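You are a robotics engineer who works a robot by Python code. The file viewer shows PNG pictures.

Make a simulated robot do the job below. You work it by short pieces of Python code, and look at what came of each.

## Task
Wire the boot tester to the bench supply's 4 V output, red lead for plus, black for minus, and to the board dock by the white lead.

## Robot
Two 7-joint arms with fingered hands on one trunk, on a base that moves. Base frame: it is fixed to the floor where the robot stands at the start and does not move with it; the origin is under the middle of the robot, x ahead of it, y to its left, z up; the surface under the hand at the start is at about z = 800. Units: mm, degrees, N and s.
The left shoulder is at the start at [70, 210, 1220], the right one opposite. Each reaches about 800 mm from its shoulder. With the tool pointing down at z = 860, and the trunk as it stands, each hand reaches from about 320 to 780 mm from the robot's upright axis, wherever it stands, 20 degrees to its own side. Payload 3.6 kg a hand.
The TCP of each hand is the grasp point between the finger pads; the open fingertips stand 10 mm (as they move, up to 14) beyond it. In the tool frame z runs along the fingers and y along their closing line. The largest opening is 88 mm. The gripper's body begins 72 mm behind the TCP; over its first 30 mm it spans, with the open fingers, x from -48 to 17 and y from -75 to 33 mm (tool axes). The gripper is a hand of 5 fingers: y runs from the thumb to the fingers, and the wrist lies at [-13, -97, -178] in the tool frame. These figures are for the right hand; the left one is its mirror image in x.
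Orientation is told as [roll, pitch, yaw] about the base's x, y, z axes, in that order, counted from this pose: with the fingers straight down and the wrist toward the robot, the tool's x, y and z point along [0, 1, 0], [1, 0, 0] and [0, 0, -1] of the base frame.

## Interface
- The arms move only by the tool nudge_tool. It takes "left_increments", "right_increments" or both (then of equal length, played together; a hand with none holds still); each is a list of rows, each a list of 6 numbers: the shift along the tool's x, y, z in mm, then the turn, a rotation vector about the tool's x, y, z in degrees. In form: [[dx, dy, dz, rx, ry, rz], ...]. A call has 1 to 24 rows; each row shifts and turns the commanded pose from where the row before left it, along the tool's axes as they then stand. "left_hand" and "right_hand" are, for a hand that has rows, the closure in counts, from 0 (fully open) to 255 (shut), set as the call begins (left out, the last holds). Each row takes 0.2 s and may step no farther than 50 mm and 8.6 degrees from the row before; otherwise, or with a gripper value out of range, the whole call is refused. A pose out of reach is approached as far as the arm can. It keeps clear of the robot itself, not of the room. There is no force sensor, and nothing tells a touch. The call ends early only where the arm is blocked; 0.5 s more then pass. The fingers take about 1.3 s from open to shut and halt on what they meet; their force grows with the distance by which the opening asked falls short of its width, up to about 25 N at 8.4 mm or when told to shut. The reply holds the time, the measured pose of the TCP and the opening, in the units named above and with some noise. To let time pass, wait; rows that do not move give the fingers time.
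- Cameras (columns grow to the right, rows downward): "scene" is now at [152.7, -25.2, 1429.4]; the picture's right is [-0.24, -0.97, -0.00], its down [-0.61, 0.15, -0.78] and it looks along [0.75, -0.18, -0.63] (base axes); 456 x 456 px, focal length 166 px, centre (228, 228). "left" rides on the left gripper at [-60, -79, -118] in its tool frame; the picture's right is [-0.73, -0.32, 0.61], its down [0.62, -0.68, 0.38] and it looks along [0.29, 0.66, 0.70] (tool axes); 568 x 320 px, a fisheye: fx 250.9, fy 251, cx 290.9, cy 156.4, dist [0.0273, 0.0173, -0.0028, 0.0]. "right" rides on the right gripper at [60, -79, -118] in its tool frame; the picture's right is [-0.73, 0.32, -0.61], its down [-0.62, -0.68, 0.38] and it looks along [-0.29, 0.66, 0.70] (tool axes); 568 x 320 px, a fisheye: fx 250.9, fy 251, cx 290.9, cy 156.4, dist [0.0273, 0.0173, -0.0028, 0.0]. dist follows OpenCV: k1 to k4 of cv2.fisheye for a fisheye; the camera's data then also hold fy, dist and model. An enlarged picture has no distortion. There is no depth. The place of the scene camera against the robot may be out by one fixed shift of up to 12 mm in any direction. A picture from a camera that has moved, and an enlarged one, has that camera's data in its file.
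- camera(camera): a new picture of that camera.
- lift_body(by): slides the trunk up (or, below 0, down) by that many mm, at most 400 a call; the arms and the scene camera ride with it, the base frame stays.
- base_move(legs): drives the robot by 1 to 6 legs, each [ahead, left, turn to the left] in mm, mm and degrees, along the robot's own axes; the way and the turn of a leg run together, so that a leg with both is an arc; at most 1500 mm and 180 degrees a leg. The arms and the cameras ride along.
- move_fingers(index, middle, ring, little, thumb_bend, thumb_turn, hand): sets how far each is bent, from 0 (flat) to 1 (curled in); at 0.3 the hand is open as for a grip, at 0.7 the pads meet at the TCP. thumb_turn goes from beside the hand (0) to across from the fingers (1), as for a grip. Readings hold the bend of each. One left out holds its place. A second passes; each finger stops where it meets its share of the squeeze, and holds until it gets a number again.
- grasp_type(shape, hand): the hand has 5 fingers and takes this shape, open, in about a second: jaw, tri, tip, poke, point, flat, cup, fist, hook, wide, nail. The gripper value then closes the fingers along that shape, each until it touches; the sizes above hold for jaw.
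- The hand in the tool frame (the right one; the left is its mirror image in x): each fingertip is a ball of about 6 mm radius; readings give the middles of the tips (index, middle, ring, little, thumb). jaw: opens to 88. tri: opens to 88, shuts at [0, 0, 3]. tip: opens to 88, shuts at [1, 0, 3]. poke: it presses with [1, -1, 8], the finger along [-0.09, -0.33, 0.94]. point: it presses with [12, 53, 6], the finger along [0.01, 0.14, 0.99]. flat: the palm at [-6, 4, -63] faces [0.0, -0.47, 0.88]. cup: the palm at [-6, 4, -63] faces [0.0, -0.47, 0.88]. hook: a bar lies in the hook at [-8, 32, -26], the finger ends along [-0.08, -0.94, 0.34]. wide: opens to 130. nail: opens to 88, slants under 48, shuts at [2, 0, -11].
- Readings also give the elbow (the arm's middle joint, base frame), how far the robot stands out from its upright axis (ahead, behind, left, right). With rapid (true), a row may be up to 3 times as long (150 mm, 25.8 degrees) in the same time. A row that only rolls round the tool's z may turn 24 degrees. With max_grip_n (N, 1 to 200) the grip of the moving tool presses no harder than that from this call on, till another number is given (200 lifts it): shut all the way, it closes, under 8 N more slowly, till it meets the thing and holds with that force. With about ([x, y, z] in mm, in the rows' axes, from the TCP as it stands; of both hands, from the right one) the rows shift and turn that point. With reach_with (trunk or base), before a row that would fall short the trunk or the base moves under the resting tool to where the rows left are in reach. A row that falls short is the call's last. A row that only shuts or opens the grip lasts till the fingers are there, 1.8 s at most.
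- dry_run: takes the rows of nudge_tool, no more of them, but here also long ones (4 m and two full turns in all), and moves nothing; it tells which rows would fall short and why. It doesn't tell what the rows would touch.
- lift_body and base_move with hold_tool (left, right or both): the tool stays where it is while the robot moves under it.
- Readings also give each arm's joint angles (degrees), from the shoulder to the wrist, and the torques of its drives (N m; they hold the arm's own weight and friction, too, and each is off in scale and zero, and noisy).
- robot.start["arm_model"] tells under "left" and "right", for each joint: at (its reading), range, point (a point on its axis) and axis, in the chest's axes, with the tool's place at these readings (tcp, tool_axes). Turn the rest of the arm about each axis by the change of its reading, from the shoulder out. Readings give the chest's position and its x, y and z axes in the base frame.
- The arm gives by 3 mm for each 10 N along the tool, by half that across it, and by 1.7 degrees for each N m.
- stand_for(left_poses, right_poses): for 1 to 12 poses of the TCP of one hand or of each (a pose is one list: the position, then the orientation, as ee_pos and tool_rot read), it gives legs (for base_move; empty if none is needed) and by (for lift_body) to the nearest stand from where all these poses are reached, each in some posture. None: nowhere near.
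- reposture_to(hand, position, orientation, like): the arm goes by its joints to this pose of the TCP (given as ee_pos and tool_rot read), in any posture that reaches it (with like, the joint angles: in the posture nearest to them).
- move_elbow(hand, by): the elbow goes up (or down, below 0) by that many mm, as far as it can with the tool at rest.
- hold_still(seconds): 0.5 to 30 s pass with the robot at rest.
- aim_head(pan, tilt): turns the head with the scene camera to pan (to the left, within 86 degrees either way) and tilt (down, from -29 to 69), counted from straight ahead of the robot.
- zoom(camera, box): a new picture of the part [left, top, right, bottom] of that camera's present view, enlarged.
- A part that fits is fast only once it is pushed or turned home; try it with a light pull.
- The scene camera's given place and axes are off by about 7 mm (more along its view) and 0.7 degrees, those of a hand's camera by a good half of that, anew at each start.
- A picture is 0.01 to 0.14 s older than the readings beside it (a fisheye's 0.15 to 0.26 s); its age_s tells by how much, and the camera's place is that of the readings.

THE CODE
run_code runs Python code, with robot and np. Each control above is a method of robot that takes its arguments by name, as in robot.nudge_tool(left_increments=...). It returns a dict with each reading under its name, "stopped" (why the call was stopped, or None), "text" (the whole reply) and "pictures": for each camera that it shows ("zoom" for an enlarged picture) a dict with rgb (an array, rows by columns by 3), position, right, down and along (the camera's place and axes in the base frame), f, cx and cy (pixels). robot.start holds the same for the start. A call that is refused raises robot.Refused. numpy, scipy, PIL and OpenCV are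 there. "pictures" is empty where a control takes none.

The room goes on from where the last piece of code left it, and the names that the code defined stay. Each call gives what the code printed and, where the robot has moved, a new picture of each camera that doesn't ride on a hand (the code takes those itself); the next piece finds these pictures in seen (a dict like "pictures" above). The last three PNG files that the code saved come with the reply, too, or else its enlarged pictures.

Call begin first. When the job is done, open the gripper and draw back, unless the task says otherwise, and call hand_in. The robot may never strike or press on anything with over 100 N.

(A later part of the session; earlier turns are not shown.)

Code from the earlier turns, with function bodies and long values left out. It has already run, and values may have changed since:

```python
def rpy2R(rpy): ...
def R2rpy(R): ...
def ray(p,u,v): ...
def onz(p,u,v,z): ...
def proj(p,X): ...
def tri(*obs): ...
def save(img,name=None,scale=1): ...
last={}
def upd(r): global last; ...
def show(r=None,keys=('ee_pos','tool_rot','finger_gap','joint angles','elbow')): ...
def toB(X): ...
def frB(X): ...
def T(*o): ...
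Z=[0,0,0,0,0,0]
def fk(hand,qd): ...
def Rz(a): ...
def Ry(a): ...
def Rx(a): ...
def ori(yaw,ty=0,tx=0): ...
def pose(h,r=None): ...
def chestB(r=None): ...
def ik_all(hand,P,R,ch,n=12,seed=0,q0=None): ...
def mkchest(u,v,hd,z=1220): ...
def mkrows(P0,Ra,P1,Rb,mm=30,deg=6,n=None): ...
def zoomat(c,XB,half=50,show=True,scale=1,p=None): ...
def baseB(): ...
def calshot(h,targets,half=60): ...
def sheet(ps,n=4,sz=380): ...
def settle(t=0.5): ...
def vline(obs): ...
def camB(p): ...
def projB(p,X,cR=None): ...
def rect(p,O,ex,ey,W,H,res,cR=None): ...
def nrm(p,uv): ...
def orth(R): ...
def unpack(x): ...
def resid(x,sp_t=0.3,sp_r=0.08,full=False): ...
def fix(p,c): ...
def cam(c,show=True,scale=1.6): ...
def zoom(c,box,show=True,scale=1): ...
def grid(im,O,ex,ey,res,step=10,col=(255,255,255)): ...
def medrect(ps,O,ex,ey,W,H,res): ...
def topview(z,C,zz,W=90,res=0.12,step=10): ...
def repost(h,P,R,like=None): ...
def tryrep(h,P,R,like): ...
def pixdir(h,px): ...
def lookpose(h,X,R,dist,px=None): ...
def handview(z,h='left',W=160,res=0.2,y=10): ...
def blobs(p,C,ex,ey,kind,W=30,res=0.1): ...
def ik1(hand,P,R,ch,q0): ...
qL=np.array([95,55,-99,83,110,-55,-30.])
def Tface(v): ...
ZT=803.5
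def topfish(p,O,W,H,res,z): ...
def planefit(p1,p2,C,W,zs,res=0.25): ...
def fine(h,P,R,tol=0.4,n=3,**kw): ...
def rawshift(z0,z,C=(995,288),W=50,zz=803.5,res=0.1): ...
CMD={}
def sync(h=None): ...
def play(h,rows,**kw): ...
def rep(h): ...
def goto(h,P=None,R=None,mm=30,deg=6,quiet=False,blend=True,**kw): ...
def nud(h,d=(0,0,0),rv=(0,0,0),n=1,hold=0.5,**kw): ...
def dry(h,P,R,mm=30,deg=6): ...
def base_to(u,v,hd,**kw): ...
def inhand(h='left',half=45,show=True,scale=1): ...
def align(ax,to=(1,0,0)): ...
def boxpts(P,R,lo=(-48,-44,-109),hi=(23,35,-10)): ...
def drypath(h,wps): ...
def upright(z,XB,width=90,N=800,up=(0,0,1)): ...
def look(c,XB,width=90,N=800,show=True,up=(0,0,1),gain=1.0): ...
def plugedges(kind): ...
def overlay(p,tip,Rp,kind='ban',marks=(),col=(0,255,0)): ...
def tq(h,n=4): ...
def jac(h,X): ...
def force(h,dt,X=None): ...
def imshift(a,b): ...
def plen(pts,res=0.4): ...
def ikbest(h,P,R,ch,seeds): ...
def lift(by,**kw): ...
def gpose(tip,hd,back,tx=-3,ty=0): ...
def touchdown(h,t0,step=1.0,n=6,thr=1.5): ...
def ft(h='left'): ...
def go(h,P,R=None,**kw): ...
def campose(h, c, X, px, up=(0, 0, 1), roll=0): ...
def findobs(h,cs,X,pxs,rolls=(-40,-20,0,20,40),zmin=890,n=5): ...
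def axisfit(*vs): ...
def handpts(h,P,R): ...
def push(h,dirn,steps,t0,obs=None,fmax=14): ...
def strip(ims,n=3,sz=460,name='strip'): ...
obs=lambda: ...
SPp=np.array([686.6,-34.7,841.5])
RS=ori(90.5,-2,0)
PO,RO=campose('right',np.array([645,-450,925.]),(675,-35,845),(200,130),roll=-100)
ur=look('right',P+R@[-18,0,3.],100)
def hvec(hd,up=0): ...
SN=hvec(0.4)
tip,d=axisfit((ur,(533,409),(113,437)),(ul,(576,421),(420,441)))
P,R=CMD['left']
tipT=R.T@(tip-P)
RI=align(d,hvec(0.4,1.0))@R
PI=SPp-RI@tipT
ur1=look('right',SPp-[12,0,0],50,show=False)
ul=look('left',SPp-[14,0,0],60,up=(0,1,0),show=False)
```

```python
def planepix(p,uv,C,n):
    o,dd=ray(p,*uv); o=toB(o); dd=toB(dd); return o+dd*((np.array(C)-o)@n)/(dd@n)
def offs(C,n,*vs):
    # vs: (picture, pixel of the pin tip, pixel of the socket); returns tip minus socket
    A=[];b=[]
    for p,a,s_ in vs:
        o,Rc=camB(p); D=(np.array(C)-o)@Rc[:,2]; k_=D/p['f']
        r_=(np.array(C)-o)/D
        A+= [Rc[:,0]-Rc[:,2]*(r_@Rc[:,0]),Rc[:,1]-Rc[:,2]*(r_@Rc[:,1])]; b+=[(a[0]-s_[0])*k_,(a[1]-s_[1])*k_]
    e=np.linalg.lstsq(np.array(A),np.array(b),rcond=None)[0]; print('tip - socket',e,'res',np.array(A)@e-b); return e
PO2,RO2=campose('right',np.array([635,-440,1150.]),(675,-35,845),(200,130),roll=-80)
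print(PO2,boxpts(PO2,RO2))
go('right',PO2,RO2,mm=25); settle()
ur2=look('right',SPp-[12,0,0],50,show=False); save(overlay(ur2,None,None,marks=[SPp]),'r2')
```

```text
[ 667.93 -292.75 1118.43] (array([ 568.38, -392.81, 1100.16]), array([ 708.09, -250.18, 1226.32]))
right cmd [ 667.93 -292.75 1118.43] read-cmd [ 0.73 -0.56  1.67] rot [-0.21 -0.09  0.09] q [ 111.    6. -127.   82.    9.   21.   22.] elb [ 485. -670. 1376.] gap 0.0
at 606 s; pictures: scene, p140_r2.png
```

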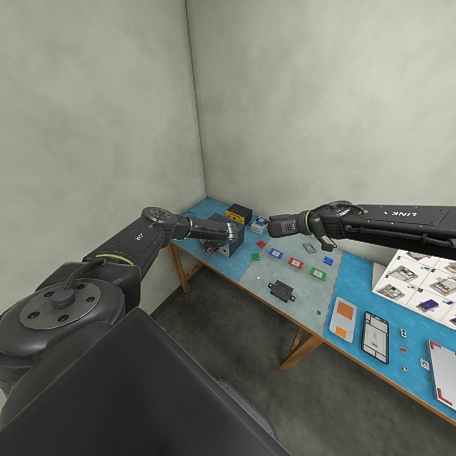

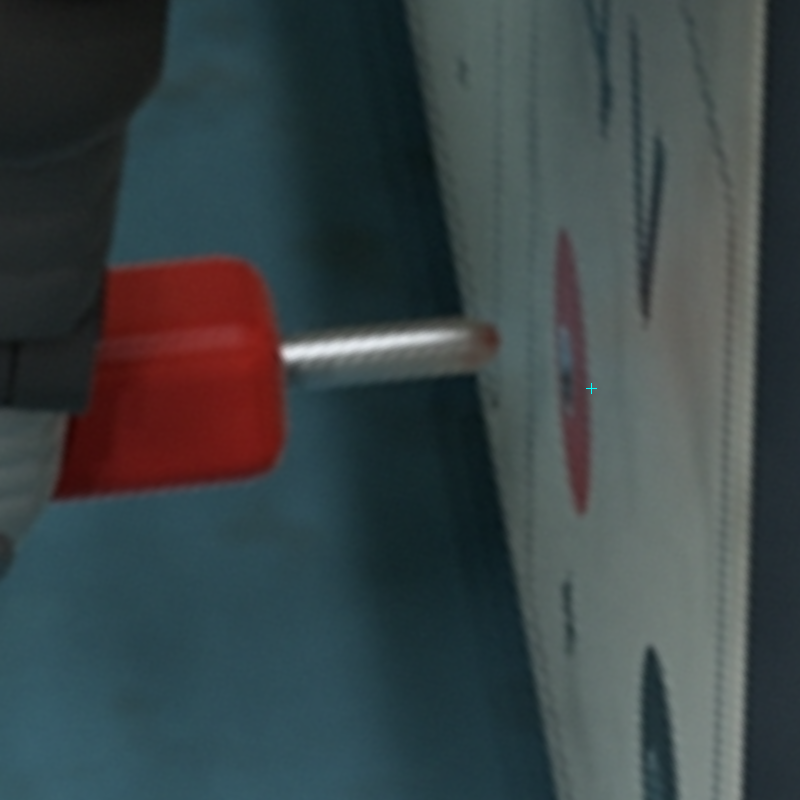

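```python
e=offs(SPp,SN,(ur1,(513,383),(585,405)),(ur2,(501,343),(572,371)))
nud('left',(1.0,-e[1],-e[2]),n=2); t0=tq('left',3)
obs=lambda: look('right',SPp-[16,0,0],70,show=False)
ims=[obs()['rgb']]+push('left',SN,[2,2,2,2,2],t0,obs,fmax=12); strip(ims)
```

```text
tip - socket [-4.3   1.91  1.09] res [ 0.04 -0.   -0.04  0.  ]
cmd [649.95 -34.52 845.9 ] read-cmd [ 0.41 -0.23 -0.7 ] F [ 0.27  0.51 -0.94] ([[-1.2, 7.7, 3.7], [6.8, -2.0, -49.0], [-0.8, -10.5, 3.2]], 3.7)
cmd [651.95 -34.5  845.9 ] read-cmd [ 0.08 -1.    0.7 ] F [-0.02  0.2   0.34] ([[-1.2, 7.7, 3.7], [6.8, -2.0, -49.0], [-0.8, -10.5, 3.2]], 3.8)
cmd [653.95 -34.49 845.9 ] read-cmd [ 1.02 -0.02  0.4 ] F [0.3  0.75 0.17] ([[-1.2, 7.7, 3.7], [6.8, -2.0, -49.0], [-0.8, -10.5, 3.2]], 3.8)
cmd [655.95 -34.47 845.9 ] read-cmd [ 0.01 -0.41  1.3 ] F [2.15 0.42 0.49] ([[-1.2, 7.7, 3.7], [6.8, -2.0, -49.0], [-0.1, -10.0, 2.8]], 3.8)
cmd [657.95 -34.46 845.9 ] read-cmd [0.66 0.77 0.8 ] F [ 4.03  0.66 -0.43] ([[-1.2, 7.7, 3.7], [6.8, -2.0, -49.0], [-0.1, -10.0, 2.8]], 3.8)
at 617 s; pictures: scene, p141_strip.png
```

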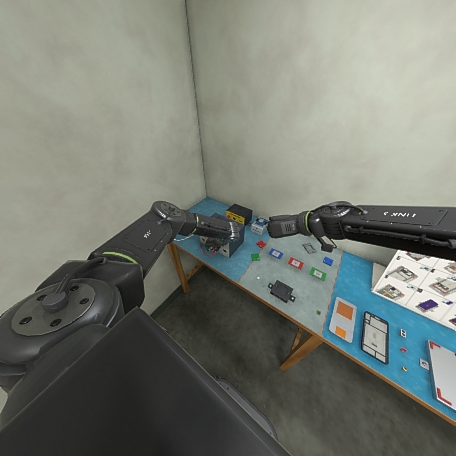

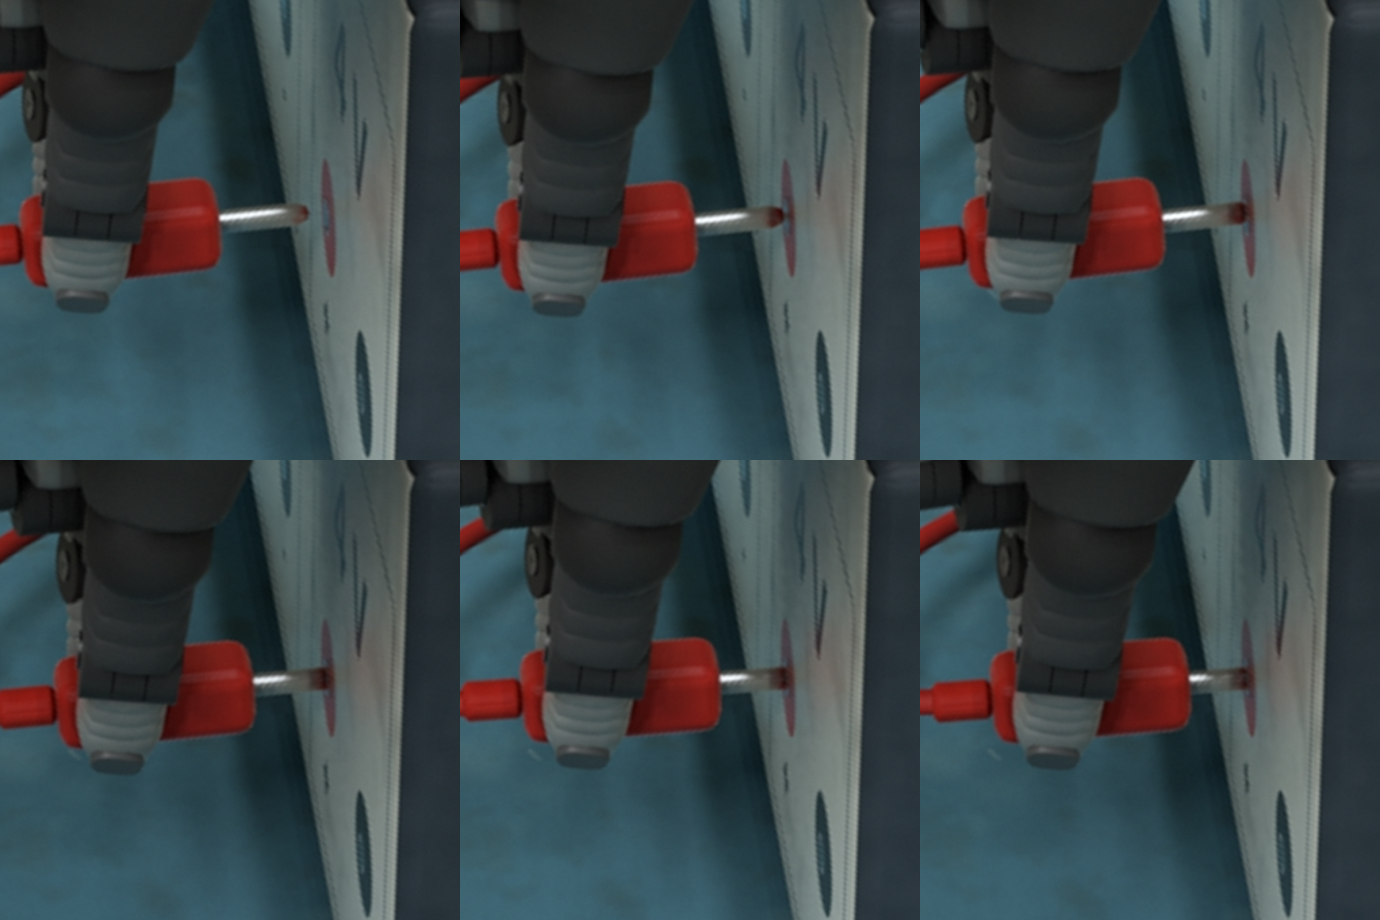

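```python
ims=push('left',SN,[2],t0,obs,fmax=12)
play('left',[Z]*2,left_hand=255,max_grip_n=6); settle(); print(ft())
def pivot(h,deg,n=6,pt=(-0.5,-1.2,3.2)):
    P,R=CMD[h]; C=P+R@np.array(pt); R1=R@Ry(deg); P1=C-R1@np.array(pt)
    print(dry(h,P1,R1)); play(h,mkrows(P,R,P1,R1,n=n)); settle()
pivot('left',-13); print(ft()); ims.append(obs()['rgb'])
play('left',[Z]*2,left_hand=255,max_grip_n=20); settle(); t1=tq('left',3); print(ft(),force('left',t1-t0))
print(handpts('left',CMD['left'][0]+[8,0,0],CMD['left'][1]))
ims+=push('left',SN,[2,2,2,2],t0,obs,fmax=14); strip(ims)
```

```text
cmd [659.95 -34.45 845.9 ] read-cmd [-2.03 -0.25  0.1 ] F [2.52 0.35 0.45] ([[-1.2, 7.7, 3.7], [6.8, -2.0, -49.0], [-1.1, -9.6, 3.0]], 3.8)
([[-0.7, 9.8, 3.9], [7.5, -1.0, -50.3], [-1.1, -11.3, 3.4]], 3.8)
every row is in reach
([[-0.7, 9.8, 3.9], [7.5, -1.0, -50.3], [-1.1, -11.3, 3.4]], 4.0)
([[-1.0, 7.8, 3.6], [7.9, -2.1, -49.3], [-0.8, -8.9, 2.0]], 3.9) [ 2.2   0.68 -0.32]
{'ringPIP': array([629., -28., 863.]), 'litPIP': array([617., -31., 870.]), 'litMCP': array([606., -25., 907.]), 'idxDIP': array([678.,  -8., 856.]), 'idxPIP': array([675.,   1., 875.]), 'idxMCP': array([671., -14., 916.]), 'thbase': array([679., -79., 914.]), 'cam': array([ 709., -110.,  973.])}
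cmd [661.24 -34.49 845.72] read-cmd [-1.43 -0.13  0.48] F [ 5.74  0.66 -0.7 ] ([[-0.8, 9.4, 4.0], [7.9, -2.1, -49.3], [-0.8, -9.3, 2.0]], 3.8)
cmd [663.24 -34.48 845.72] read-cmd [-1.13  1.14  1.58] F [7.69 0.27 0.21] ([[-0.8, 9.4, 4.0], [7.9, -2.1, -49.3], [0.9, -8.8, 3.0]], 3.2)
cmd [665.24 -34.46 845.72] read-cmd [-2.07  0.56  2.08] F [10.54  0.57 -0.57] ([[-0.8, 9.4, 4.0], [7.9, -2.1, -49.3], [1.6, -9.4, 2.8]], 3.2)
cmd [667.24 -34.45 845.72] read-cmd [-1.95 -0.26  2.18] F [7.63 0.21 0.48] ([[-0.8, 9.4, 4.0], [7.9, -2.1, -49.3], [-1.3, -9.1, 2.0]], 3.2)
at 632 s; pictures: scene, p142_strip.png
```

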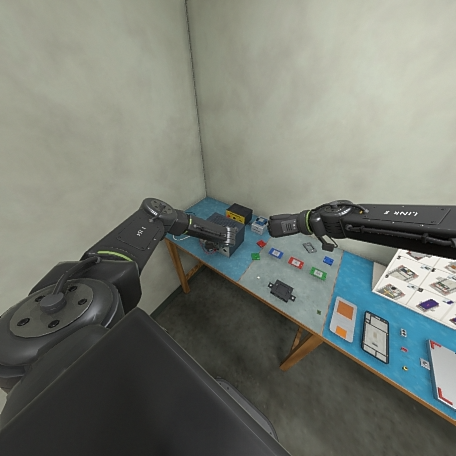

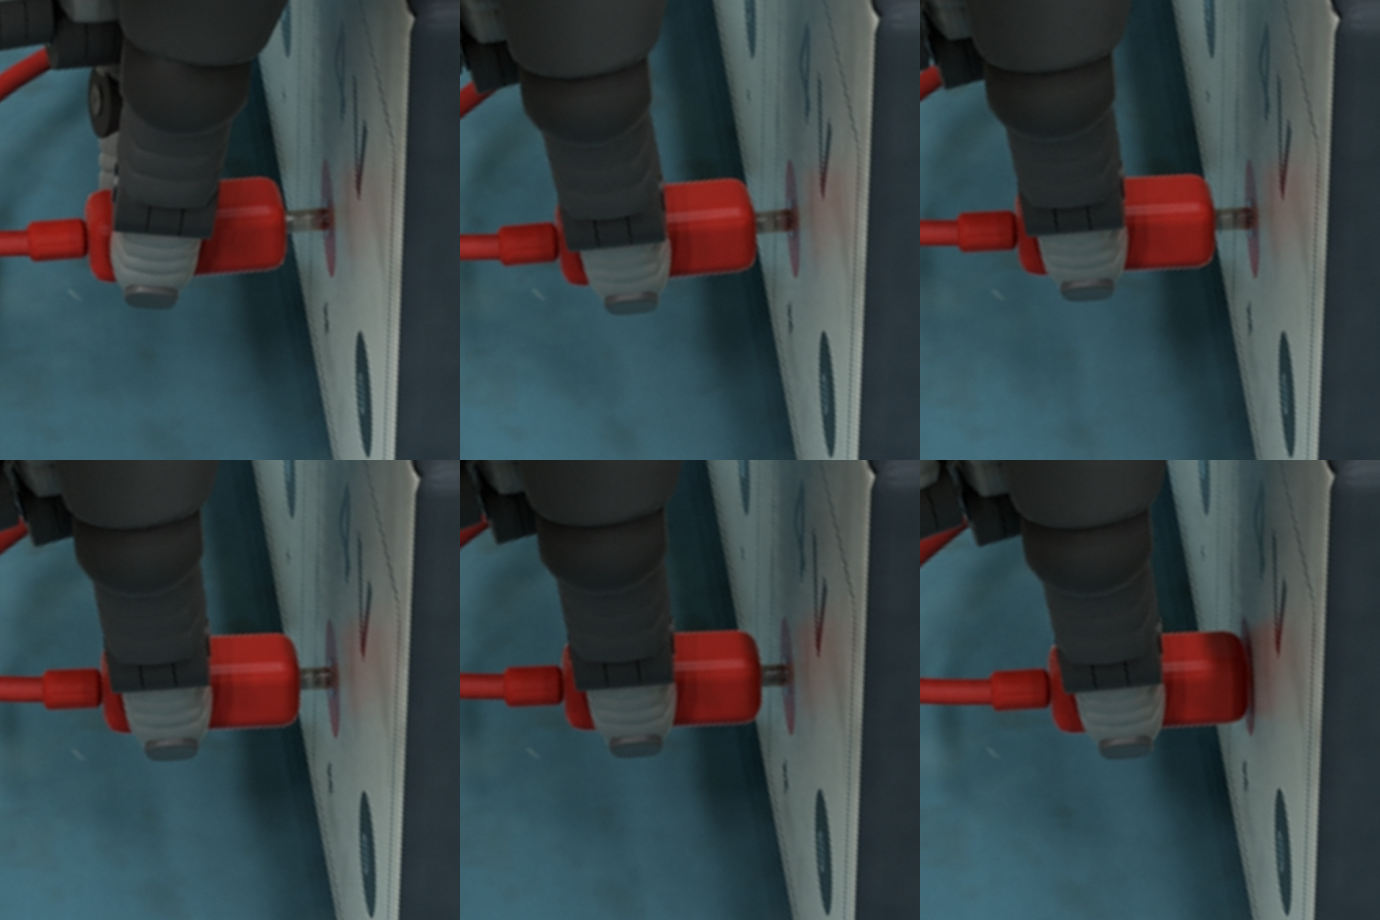

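```python
obs=lambda: look('right',SPp-[14,0,0],50,show=False)
ims=push('left',SN,[1.5,1.5],t0,obs,fmax=11)
ims+=push('left',-SN,[5,2,1.5],t0,obs,fmax=30)[-1:]
t1=tq('left',2); F=force('left',t1-t0)
if F[0]>-2.5: ims+=push('left',-SN,[1.5],t0,obs,fmax=30)
ims+=push('left',SN,[4,3],t0,obs,fmax=11)[-1:]
push('left',-SN,[3],t0,None)
play('left',[Z]*3,left_hand=180); settle()
nud('left',(-12,0,45),n=6); ims.append(obs()['rgb']); strip(ims,3,400)
```

```text
cmd [668.74 -34.44 845.72] read-cmd [-2.12  0.44  1.78] F [ 9.69  1.18 -0.18] ([[-0.5, 7.9, 3.8], [7.9, -2.1, -49.3], [-0.3, -8.8, 4.0]], 3.2)
cmd [670.24 -34.43 845.72] read-cmd [-3.37 -1.08  1.28] F [13.5   2.02 -1.37] ([[-0.4, 9.2, 3.9], [7.9, -2.1, -49.3], [-0.3, -8.8, 4.0]], 3.2)
cmd [665.24 -34.46 845.72] read-cmd [-0.54 -0.68  0.98] F [ 4.95  0.23 -0.4 ] ([[-1.1, 7.6, 2.7], [7.9, -2.1, -49.3], [-0.8, -9.4, 2.7]], 3.7)
cmd [663.24 -34.48 845.72] read-cmd [ 1.59 -0.72  0.28] F [ 0.1  -0.1  -0.84] ([[-1.1, 7.6, 2.7], [7.9, -2.1, -49.3], [-2.1, -10.2, 2.8]], 3.8)
cmd [661.74 -34.49 845.72] read-cmd [ 2.13 -1.28  2.28] F [-2.51 -0.82 -0.95] ([[-1.1, 7.6, 2.7], [7.9, -2.1, -49.3], [-2.1, -10.2, 2.8]], 3.9)
cmd [665.74 -34.46 845.72] read-cmd [-0.04 -1.06  1.78] F [ 3.97 -0.91 -0.66] ([[-1.1, 7.6, 2.7], [7.9, -2.1, -49.3], [0.0, -9.5, 2.2]], 3.9)
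cmd [668.74 -34.44 845.72] read-cmd [-1.69  1.03  0.28] F [ 9.72 -0.27 -0.39] ([[-1.1, 7.6, 2.7], [7.9, -2.1, -49.3], [1.1, -8.9, 2.1]], 3.9)
cmd [665.74 -34.46 845.72] read-cmd [ 0.57 -1.26  1.38] F [ 3.83 -0.52 -1.52] ([[-1.1, 7.6, 2.7], [7.9, -2.1, -49.3], [0.5, -9.6, 3.7]], 3.8)
at 651 s; pictures: scene, p143_strip.png
```

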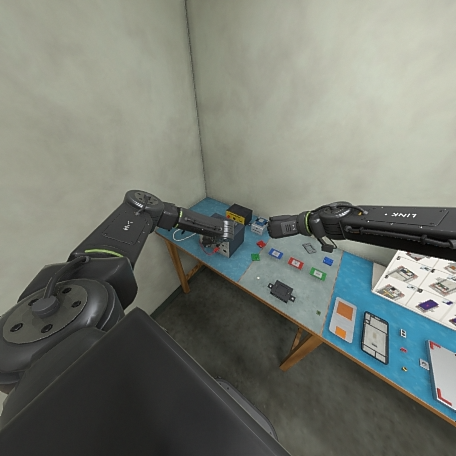

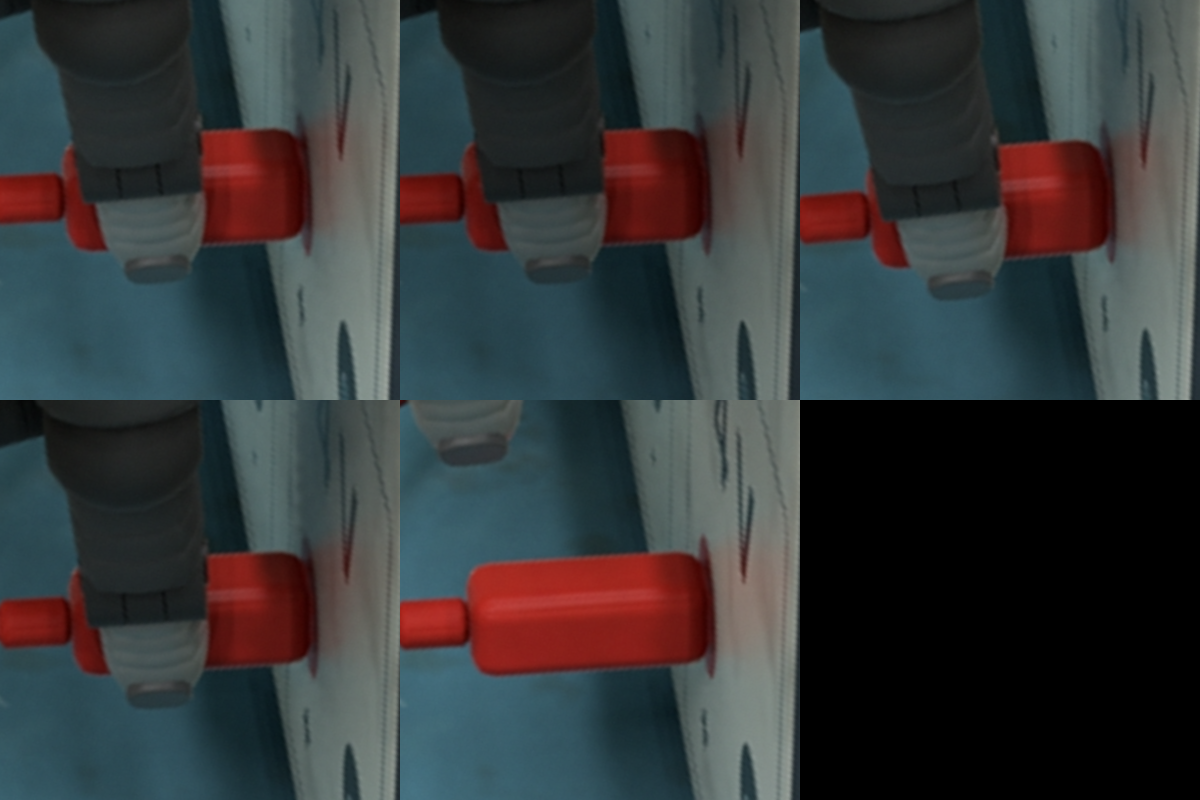

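```python
go('left',(640,-20,990),ori(50,-5,0),mm=20)
go('left',(690,200,1080),ori(0,0,10),mm=25); settle()
pl=cam('left')
save(topfish(pl,(950,380),520,370,0.5,825),'map')
ur=look('right',(680,0,840),260)
```

```text
left cmd [640. -20. 990.] read-cmd [0.71 0.76 1.3 ] rot [ 0.01 -0.14 -0.1 ] q [  93.   72. -115.  104.   44.  -64.  101.] elb [ 309.   42. 1279.] gap 25.2
SKIP (690, 200, 1080) left hand would fall short: row 9 (row 9: the arm is stretched; short by 24.0 mm and 5.0 degrees; no clear posture reaches the last pose from here; it does with the base 71.0 mm ahead and 71.0 to the left; it does with the tool turned by [12.0, -27.0, -4.0] degrees about the base axes; with reach_with the robot looks for a place from which the rows are in reach)
at 653 s; pictures: scene, p144_left.png, p145_map.png, p146_uright.png
```

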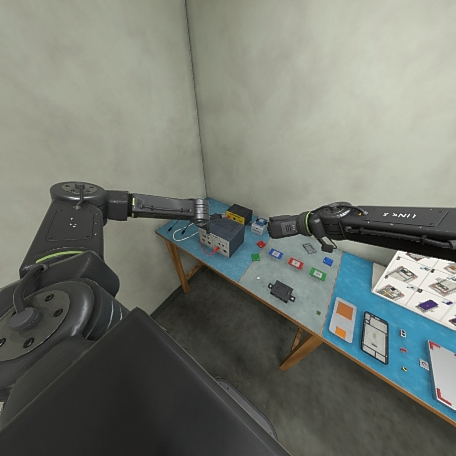

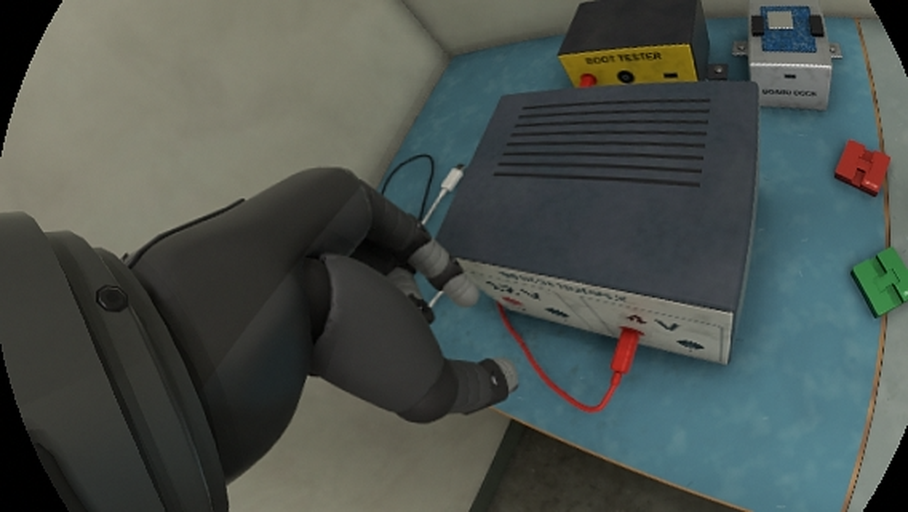

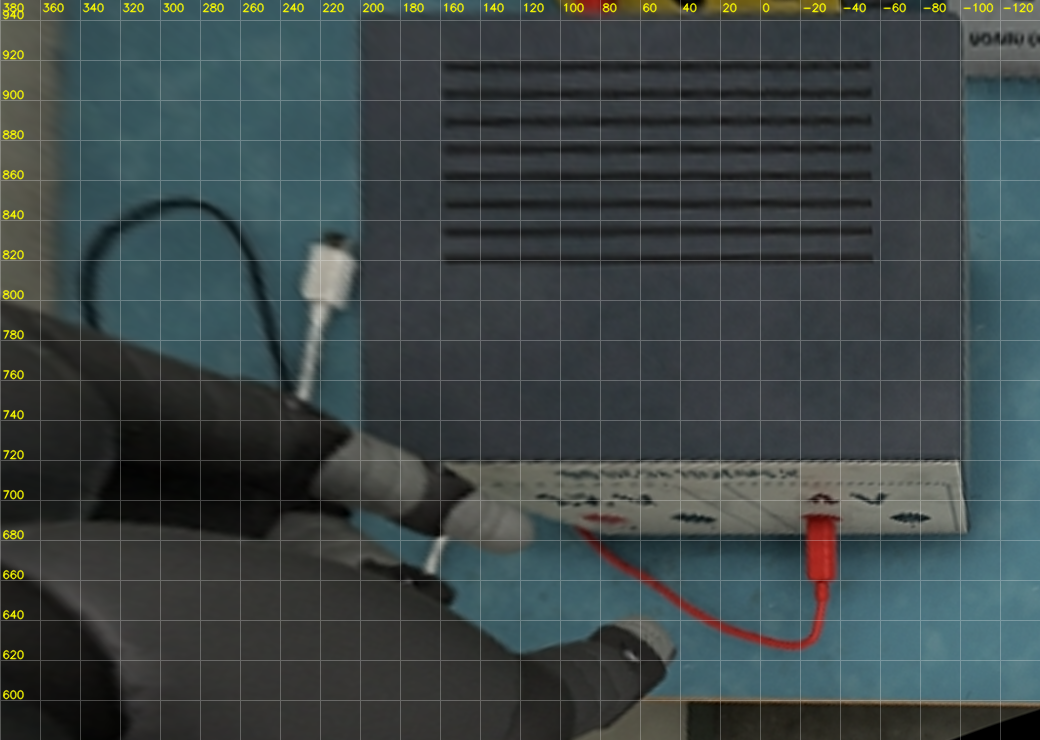

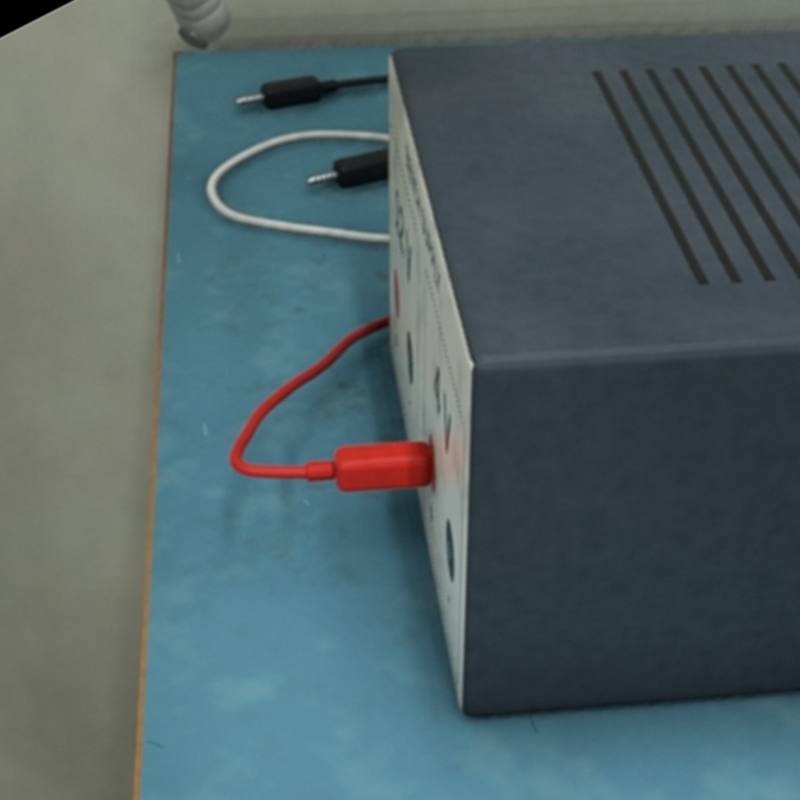

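```python
go('right',(600,-480,1150),RO2,mm=30)
for st in [(280,-200,0,1280),(280,-150,-10,1300),(330,-170,-15,1350),(250,-130,-20,1300),(200,-150,0,1280)]:
    ch=mkchest(*st); print('stand',st)
    for nm,h,P,R,q0 in [('b2','left',(695,239,812),ori(-70,-12),qL),('b2hi','left',(695,239,900),ori(-70,-12),qL),('push','right',(712,-115,860),ori(0,12),np.array([70,40,-90,100,70,-50,40.]))]:
        q_,e,m,el=ik1(h,P,R,ch,q0); print('  ',nm,np.round(q_),'err',round(e,1),'marg',round(m),np.round(el))
rep('left');rep('right')
```

```text
right cmd [ 600. -480. 1150.] read-cmd [-0.61  0.76 -0.1 ] rot [-0.07 -0.08 -0.09] q [ 127.   40. -137.  115.    2.   23.   18.] elb [ 401. -844. 1413.] gap 0.0
stand (280, -200, 0, 1280)
   b2 [  42.   58.  -73.   47.  130.  -70. -100.] err 0.0 marg 11 [ 478.  257. 1148.]
   b2hi [ 55.  71. -83.  66. 132. -69. -90.] err 0.0 marg 12 [ 451.  293. 1211.]
   push [  65.   10. -111.   98.   20.  -70.  116.] err 0.0 marg 11 [ 622. -435. 1144.]
stand (280, -150, -10, 1300)
   b2 [  9.  65. -39.  62. 123. -62. -94.] err 0.0 marg 19 [ 473.  306. 1160.]
   b2hi [ -3.  79. -28.  80. 129. -61. -86.] err 0.0 marg 20 [ 456.  337. 1228.]
   push [ 51.  11. -98.  94.  12. -66.  95.] err 0.0 marg 15 [ 537. -437. 1105.]
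stand (330, -170, -15, 1350)
   b2 [ -13.   61.  -21.   56.  126.  -62. -106.] err 0.0 marg 19 [ 509.  273. 1190.]
   b2hi [-43.  70.   7.  78. 127. -60. -95.] err 0.1 marg 21 [ 480.  309. 1257.]
   push [ 18.   2. -72.  87. -10. -62.  67.] err 0.0 marg 19 [ 442. -401. 1060.]
stand (250, -130, -20, 1300)
   b2 [-11.  68. -23.  63. 131. -59. -97.] err 0.0 marg 22 [ 483.  309. 1173.]
   b2hi [  42.   92.  -91.   80.  156.  -51. -101.] err 0.0 marg 8 [ 502.  330. 1284.]
   push [ 47.   1. -91.  81.  15. -58.  78.] err 0.0 marg 23 [ 460. -407. 1092.]
stand (200, -150, 0, 1280)
   b2 [  53.   37.  -76.   18.  127.  -77. -103.] err 0.1 marg 4 [ 482.  223. 1130.]
   b2hi [ 63.  56. -88.  53. 132. -71. -86.] err 0.0 marg 10 [ 441.  300. 1194.]
   push [ 58.  18. -96.  89.  21. -60.  96.] err 0.0 marg 21 [ 521. -428. 1122.]
left cmd [640.28 -19.69 990.52] read-cmd [-0.22 -0.1   1.58] rot [ 0.08 -0.15 -0.06] q [  93.   73. -114.  104.   45.  -65.  100.] elb [ 309.   44. 1274.] gap 25.2
right cmd [ 599.76 -479.7  1149.96] read-cmd [-0.37  0.46 -0.06] rot [-0.04 -0.05 -0.06] q [ 127.   40. -137.  115.    2.   23.   18.] elb [ 401. -844. 1413.] gap 0.0
at 656 s; pictures: scene
```

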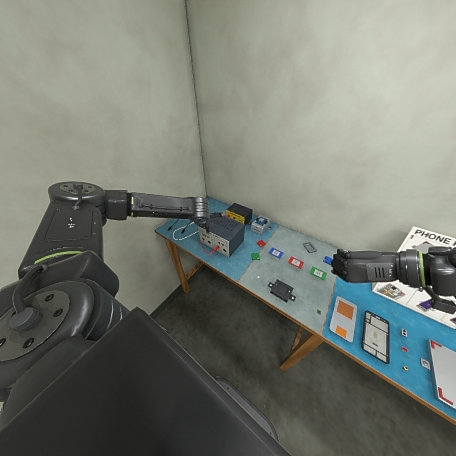

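```python
go('left',(600,-40,1060),ori(10,0,0),mm=25)
base_to(280,-185,-10)
upd(robot.grasp_type(shape='tri',hand='right'))
upd(robot.aim_head(pan=25,tilt=48))
go('left',(790,230,1040),ori(-30,0,15),mm=25); settle()
pl=cam('left')
RPu=ori(0,12,0)
print(drypath('right',[((720,-200,1020),RPu),((712,-125,960),RPu),((712,-125,860),RPu),((722,-95,860),RPu)]))
save(topfish(pl,(950,200),340,360,0.4,830),'map')
```

```text
left cmd [ 600.  -40. 1060.] read-cmd [-0.12  0.05  0.5 ] rot [ 0.13 -0.18 -0.2 ] q [ 100.   88. -108.  116.   60.  -55.   48.] elb [ 230.   62. 1280.] gap 25.2
base (array([ 285.6 , -183.07]), -10.2) L [ 828.09  132.92 1061.1 ] R [ 748.06 -298.64 1150.4 ] [520.0, 267.0, 580.0, 466.0]
left cmd [ 790.  230. 1040.] read-cmd [ 0.35  0.16 -0.3 ] rot [-0.28 -0.3  -0.07] q [  99.   92. -106.   96.   96.  -61.  -18.] elb [ 464.  309. 1276.] gap 25.2
('every row is in reach', 25)
at 665 s; pictures: scene, p147_left.png, p148_map.png
```

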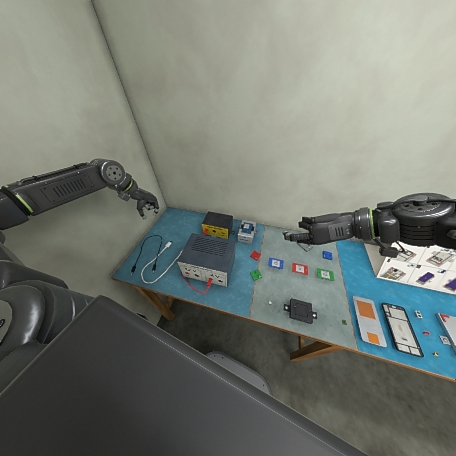

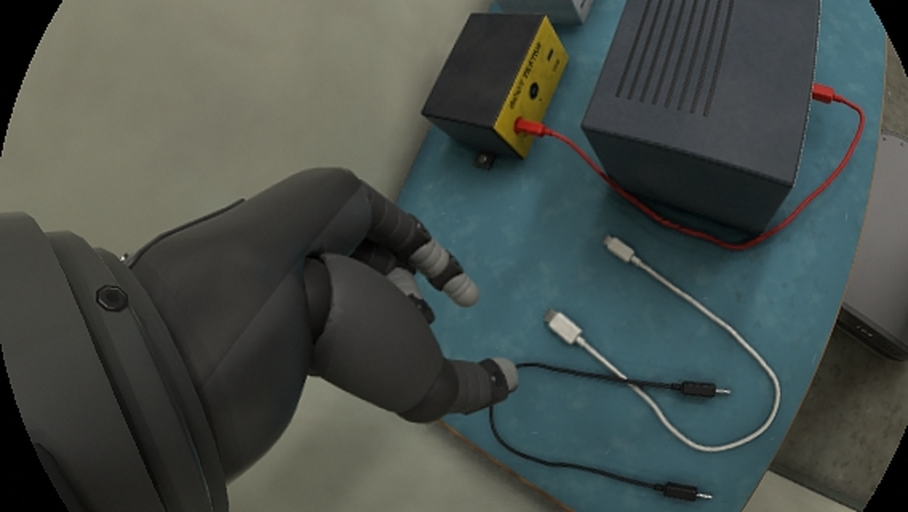

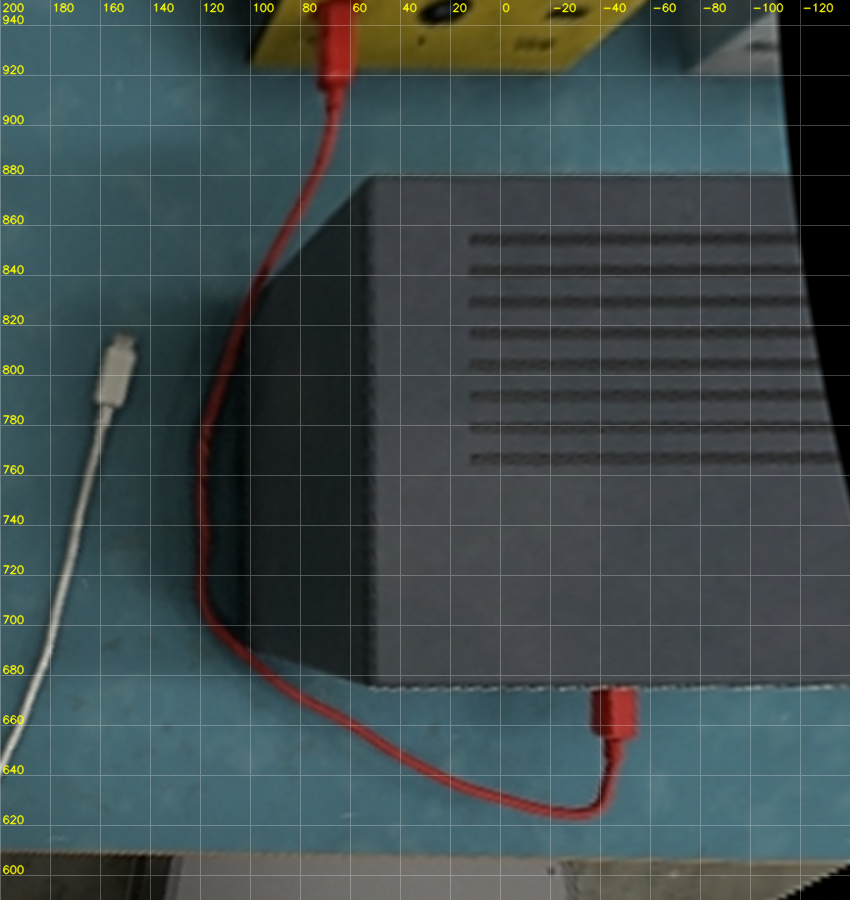

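```python
go('right',(720,-200,1020),RPu,right_hand=245,deg=7)
go('right',(714,-128,960),RPu,mm=15)
go('right',(714,-122,862),RPu,mm=10); settle()
t0=tq('right',2); dP=np.array([6,15,0])/np.hypot(6,15)
for i in range(6):
    nud('right',dP*4,n=2,hold=0); t1=tq('right',1); P=pose('right')[0]
    print(i,'cmd',CMD['right'][0],'read-cmd',P-CMD['right'][0],'F',force('right',t1-t0))
pl=cam('left',False); save(topfish(pl,(880,140),290,220,0.35,923),'top')
```

```text
right cmd [ 720. -200. 1020.] read-cmd [ 2.02 -0.44 -1.2 ] rot [-0.1 -0.   0. ] q [  85.   20. -103.  119.   39.  -72.  104.] elb [ 594. -536. 1252.] gap 24.6
right cmd [ 714. -128.  960.] read-cmd [-1.81  0.97 -0.6 ] rot [-0.2  0.  -0. ] q [  81.    5. -109.  107.   34.  -72.  113.] elb [ 615. -456. 1221.] gap 9.5
right cmd [ 714. -122.  862.] read-cmd [0.43 1.25 0.3 ] rot [-0.1  0.1  0.2] q [  70.    1. -116.   94.   23.  -64.  115.] elb [ 596. -435. 1162.] gap 2.5
0 cmd [ 715.66 -117.79  862.12] read-cmd [ 0.99 -1.17 -0.52] F [ 0.11  0.36 -0.2 ]
1 cmd [ 717.14 -114.07  862.12] read-cmd [-1.39 -2.23 -0.42] F [ 0.5   5.19 -0.5 ]
2 cmd [ 718.63 -110.36  862.12] read-cmd [-0.09 -5.12 -0.72] F [ 2.16 13.17 -0.23]
3 cmd [ 720.11 -106.64  862.12] read-cmd [-1.15 -9.1  -1.22] F [ 6.32 20.25  1.18]
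4 cmd [ 721.6  -102.93  862.12] read-cmd [ -1.64 -11.48   0.58] F [ 8.38 24.77 -2.15]
5 cmd [723.09 -99.22 862.12] read-cmd [ -0.21 -10.15  -0.72] F [ 3.37 20.13  0.27]
at 686 s; pictures: scene, p149_top.png
```

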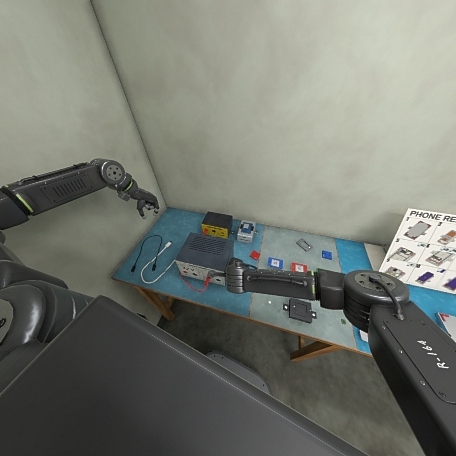

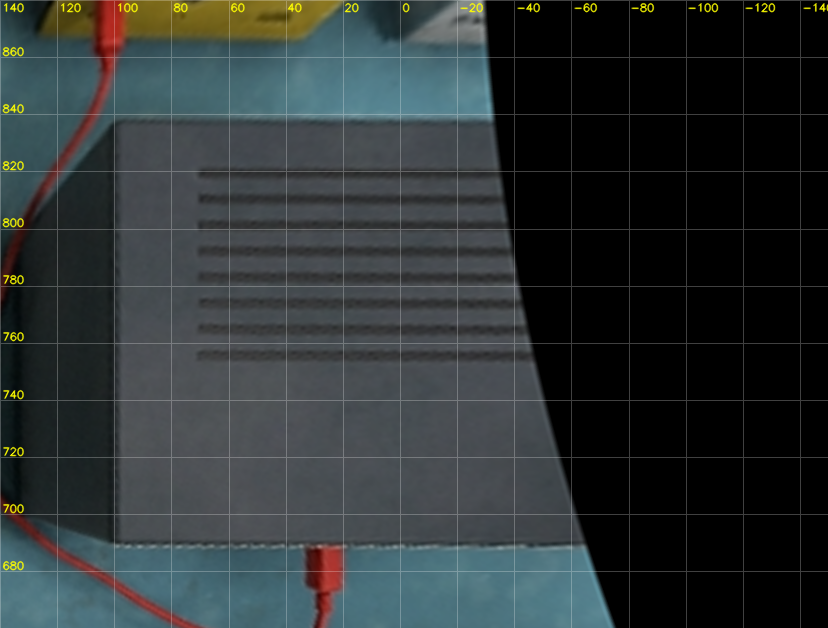

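```python
dP=np.array([4.5,11,0])
for i in range(2):
    nud('right',dP/2,n=3,hold=0); t1=tq('right',1); P=pose('right')[0]
    print(i,'cmd',CMD['right'][0],'read-cmd',P-CMD['right'][0],'F',force('right',t1-t0))
nud('right',(-4,-22,0),n=6)
go('right',(720,-135,980),RPu,mm=20)
go('right',(730,-330,1080),ori(10,0,0),mm=25); settle()
pl=cam('left'); save(topfish(pl,(880,140),290,220,0.35,923),'top')
zs=zoomat('scene',(780,60,860),65,True,1.8)
```

```text
0 cmd [725.34 -93.72 862.12] read-cmd [ -2.22 -10.01  -1.22] F [ 6.55 22.74  3.54]
resync; was [727.59 -88.22 862.12] now [ 727.52 -100.37  861.5 ]
1 cmd [ 727.52 -100.37  861.5 ] read-cmd [-2.    1.92  0.2 ] F [ 7.21 22.79  1.4 ]
resync; was [ 723.52 -122.37  861.5 ] now [ 725.35 -110.26  860.2 ]
right cmd [ 720. -135.  980.] read-cmd [-1.22 -1.1  -0.1 ] rot [ 0.1 -0.  -0.3] q [  77.    8. -102.  109.   34.  -76.  106.] elb [ 606. -474. 1205.] gap 2.8
right cmd [ 730. -330. 1080.] read-cmd [-1.52  1.2  -0.4 ] rot [ 0.27 -0.36 -0.1 ] q [ 104.   40. -109.  127.   55.  -63.   78.] elb [ 525. -624. 1332.] gap 2.8
at 696 s; pictures: scene, p150_left.png, p151_top.png, p152_zscene.png
```

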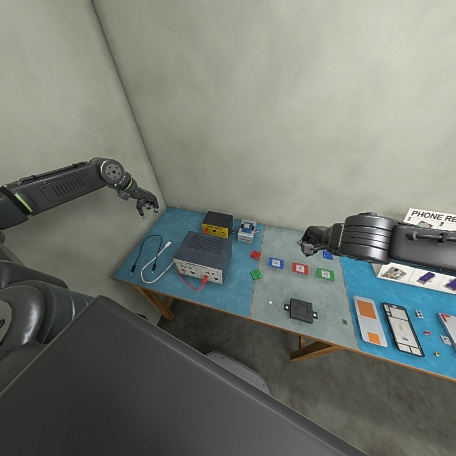

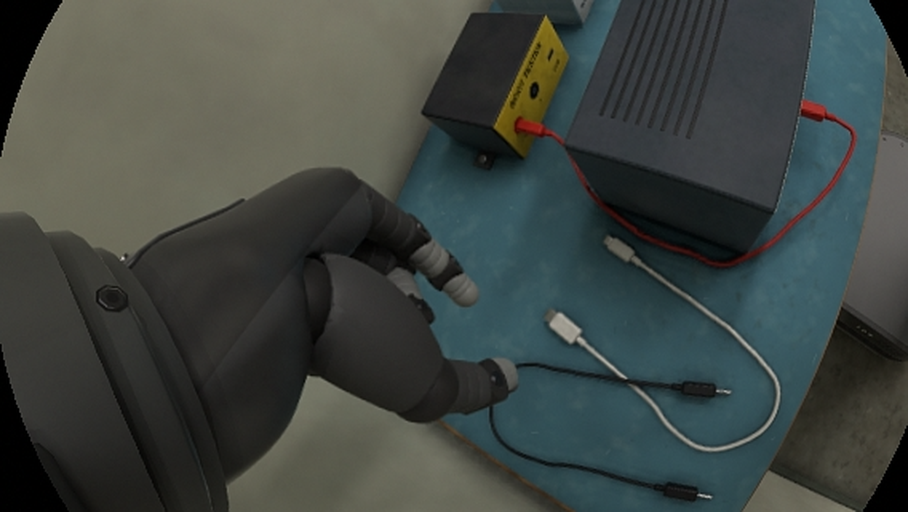

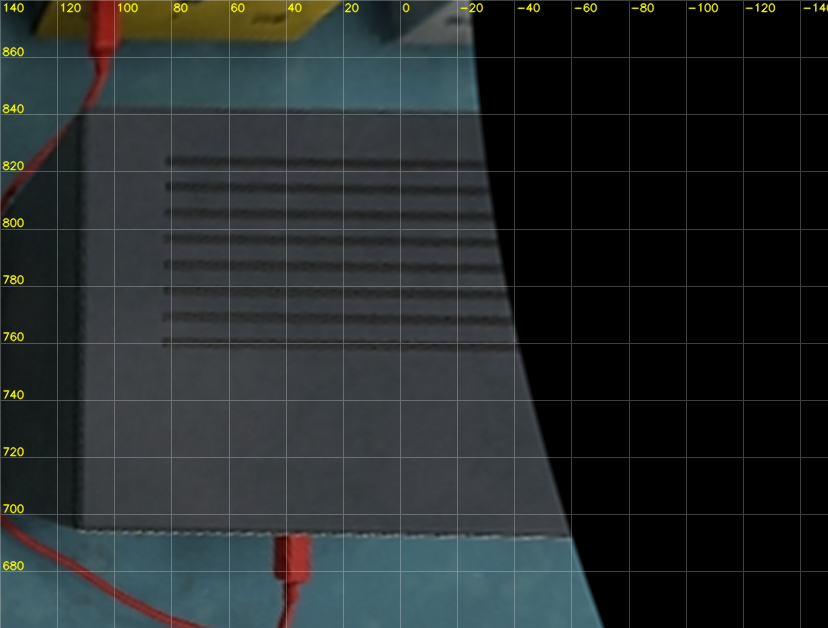

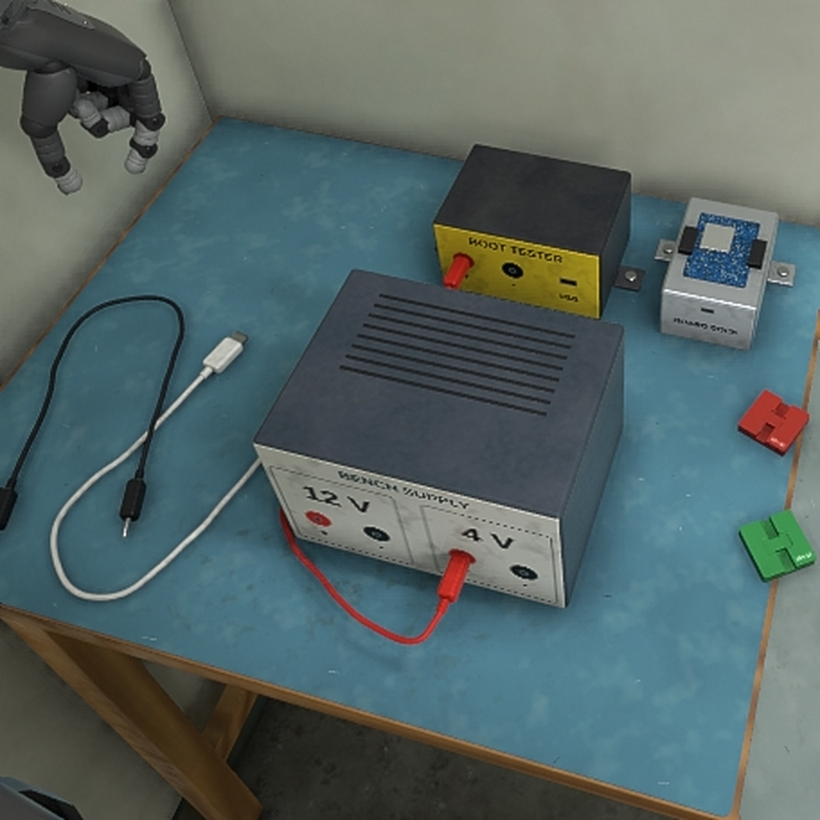

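```python
sync()
Rg=ori(-70,-12,-4)
go('left',(700,235,950),ori(-55,-8,0),mm=20)
go('left',(695,239,865),Rg,mm=15,left_hand=188); settle(); print(last['stands out'],ft())
pl=cam('left')
z=zoomat('left',(690,237,809),55,False); save(topview(z,(690,240),ZT+4.5,80,0.11),'blk')
```

```text
left cmd [700. 235. 950.] read-cmd [ 0.23  2.89 -2.  ] rot [0.16 0.11 0.1 ] q [  94.  101. -121.   92.  132.  -53.  -74.] elb [ 412.  315. 1261.] gap 25.2
left cmd [695. 239. 865.] read-cmd [ 0.15  0.2  -1.3 ] rot [ 0.08  0.11 -0.04] q [  75.   81. -128.   68.  164.  -59. -111.] elb [ 506.  290. 1240.] gap 21.4
[507.0, 267.0, 671.0, 455.0] ([[-0.8, 16.8, 3.8], [7.6, -3.0, -39.1], [0.4, -18.3, 2.3]], 21.4)
at 700 s; pictures: scene, p153_left.png, p154_blk.png
```

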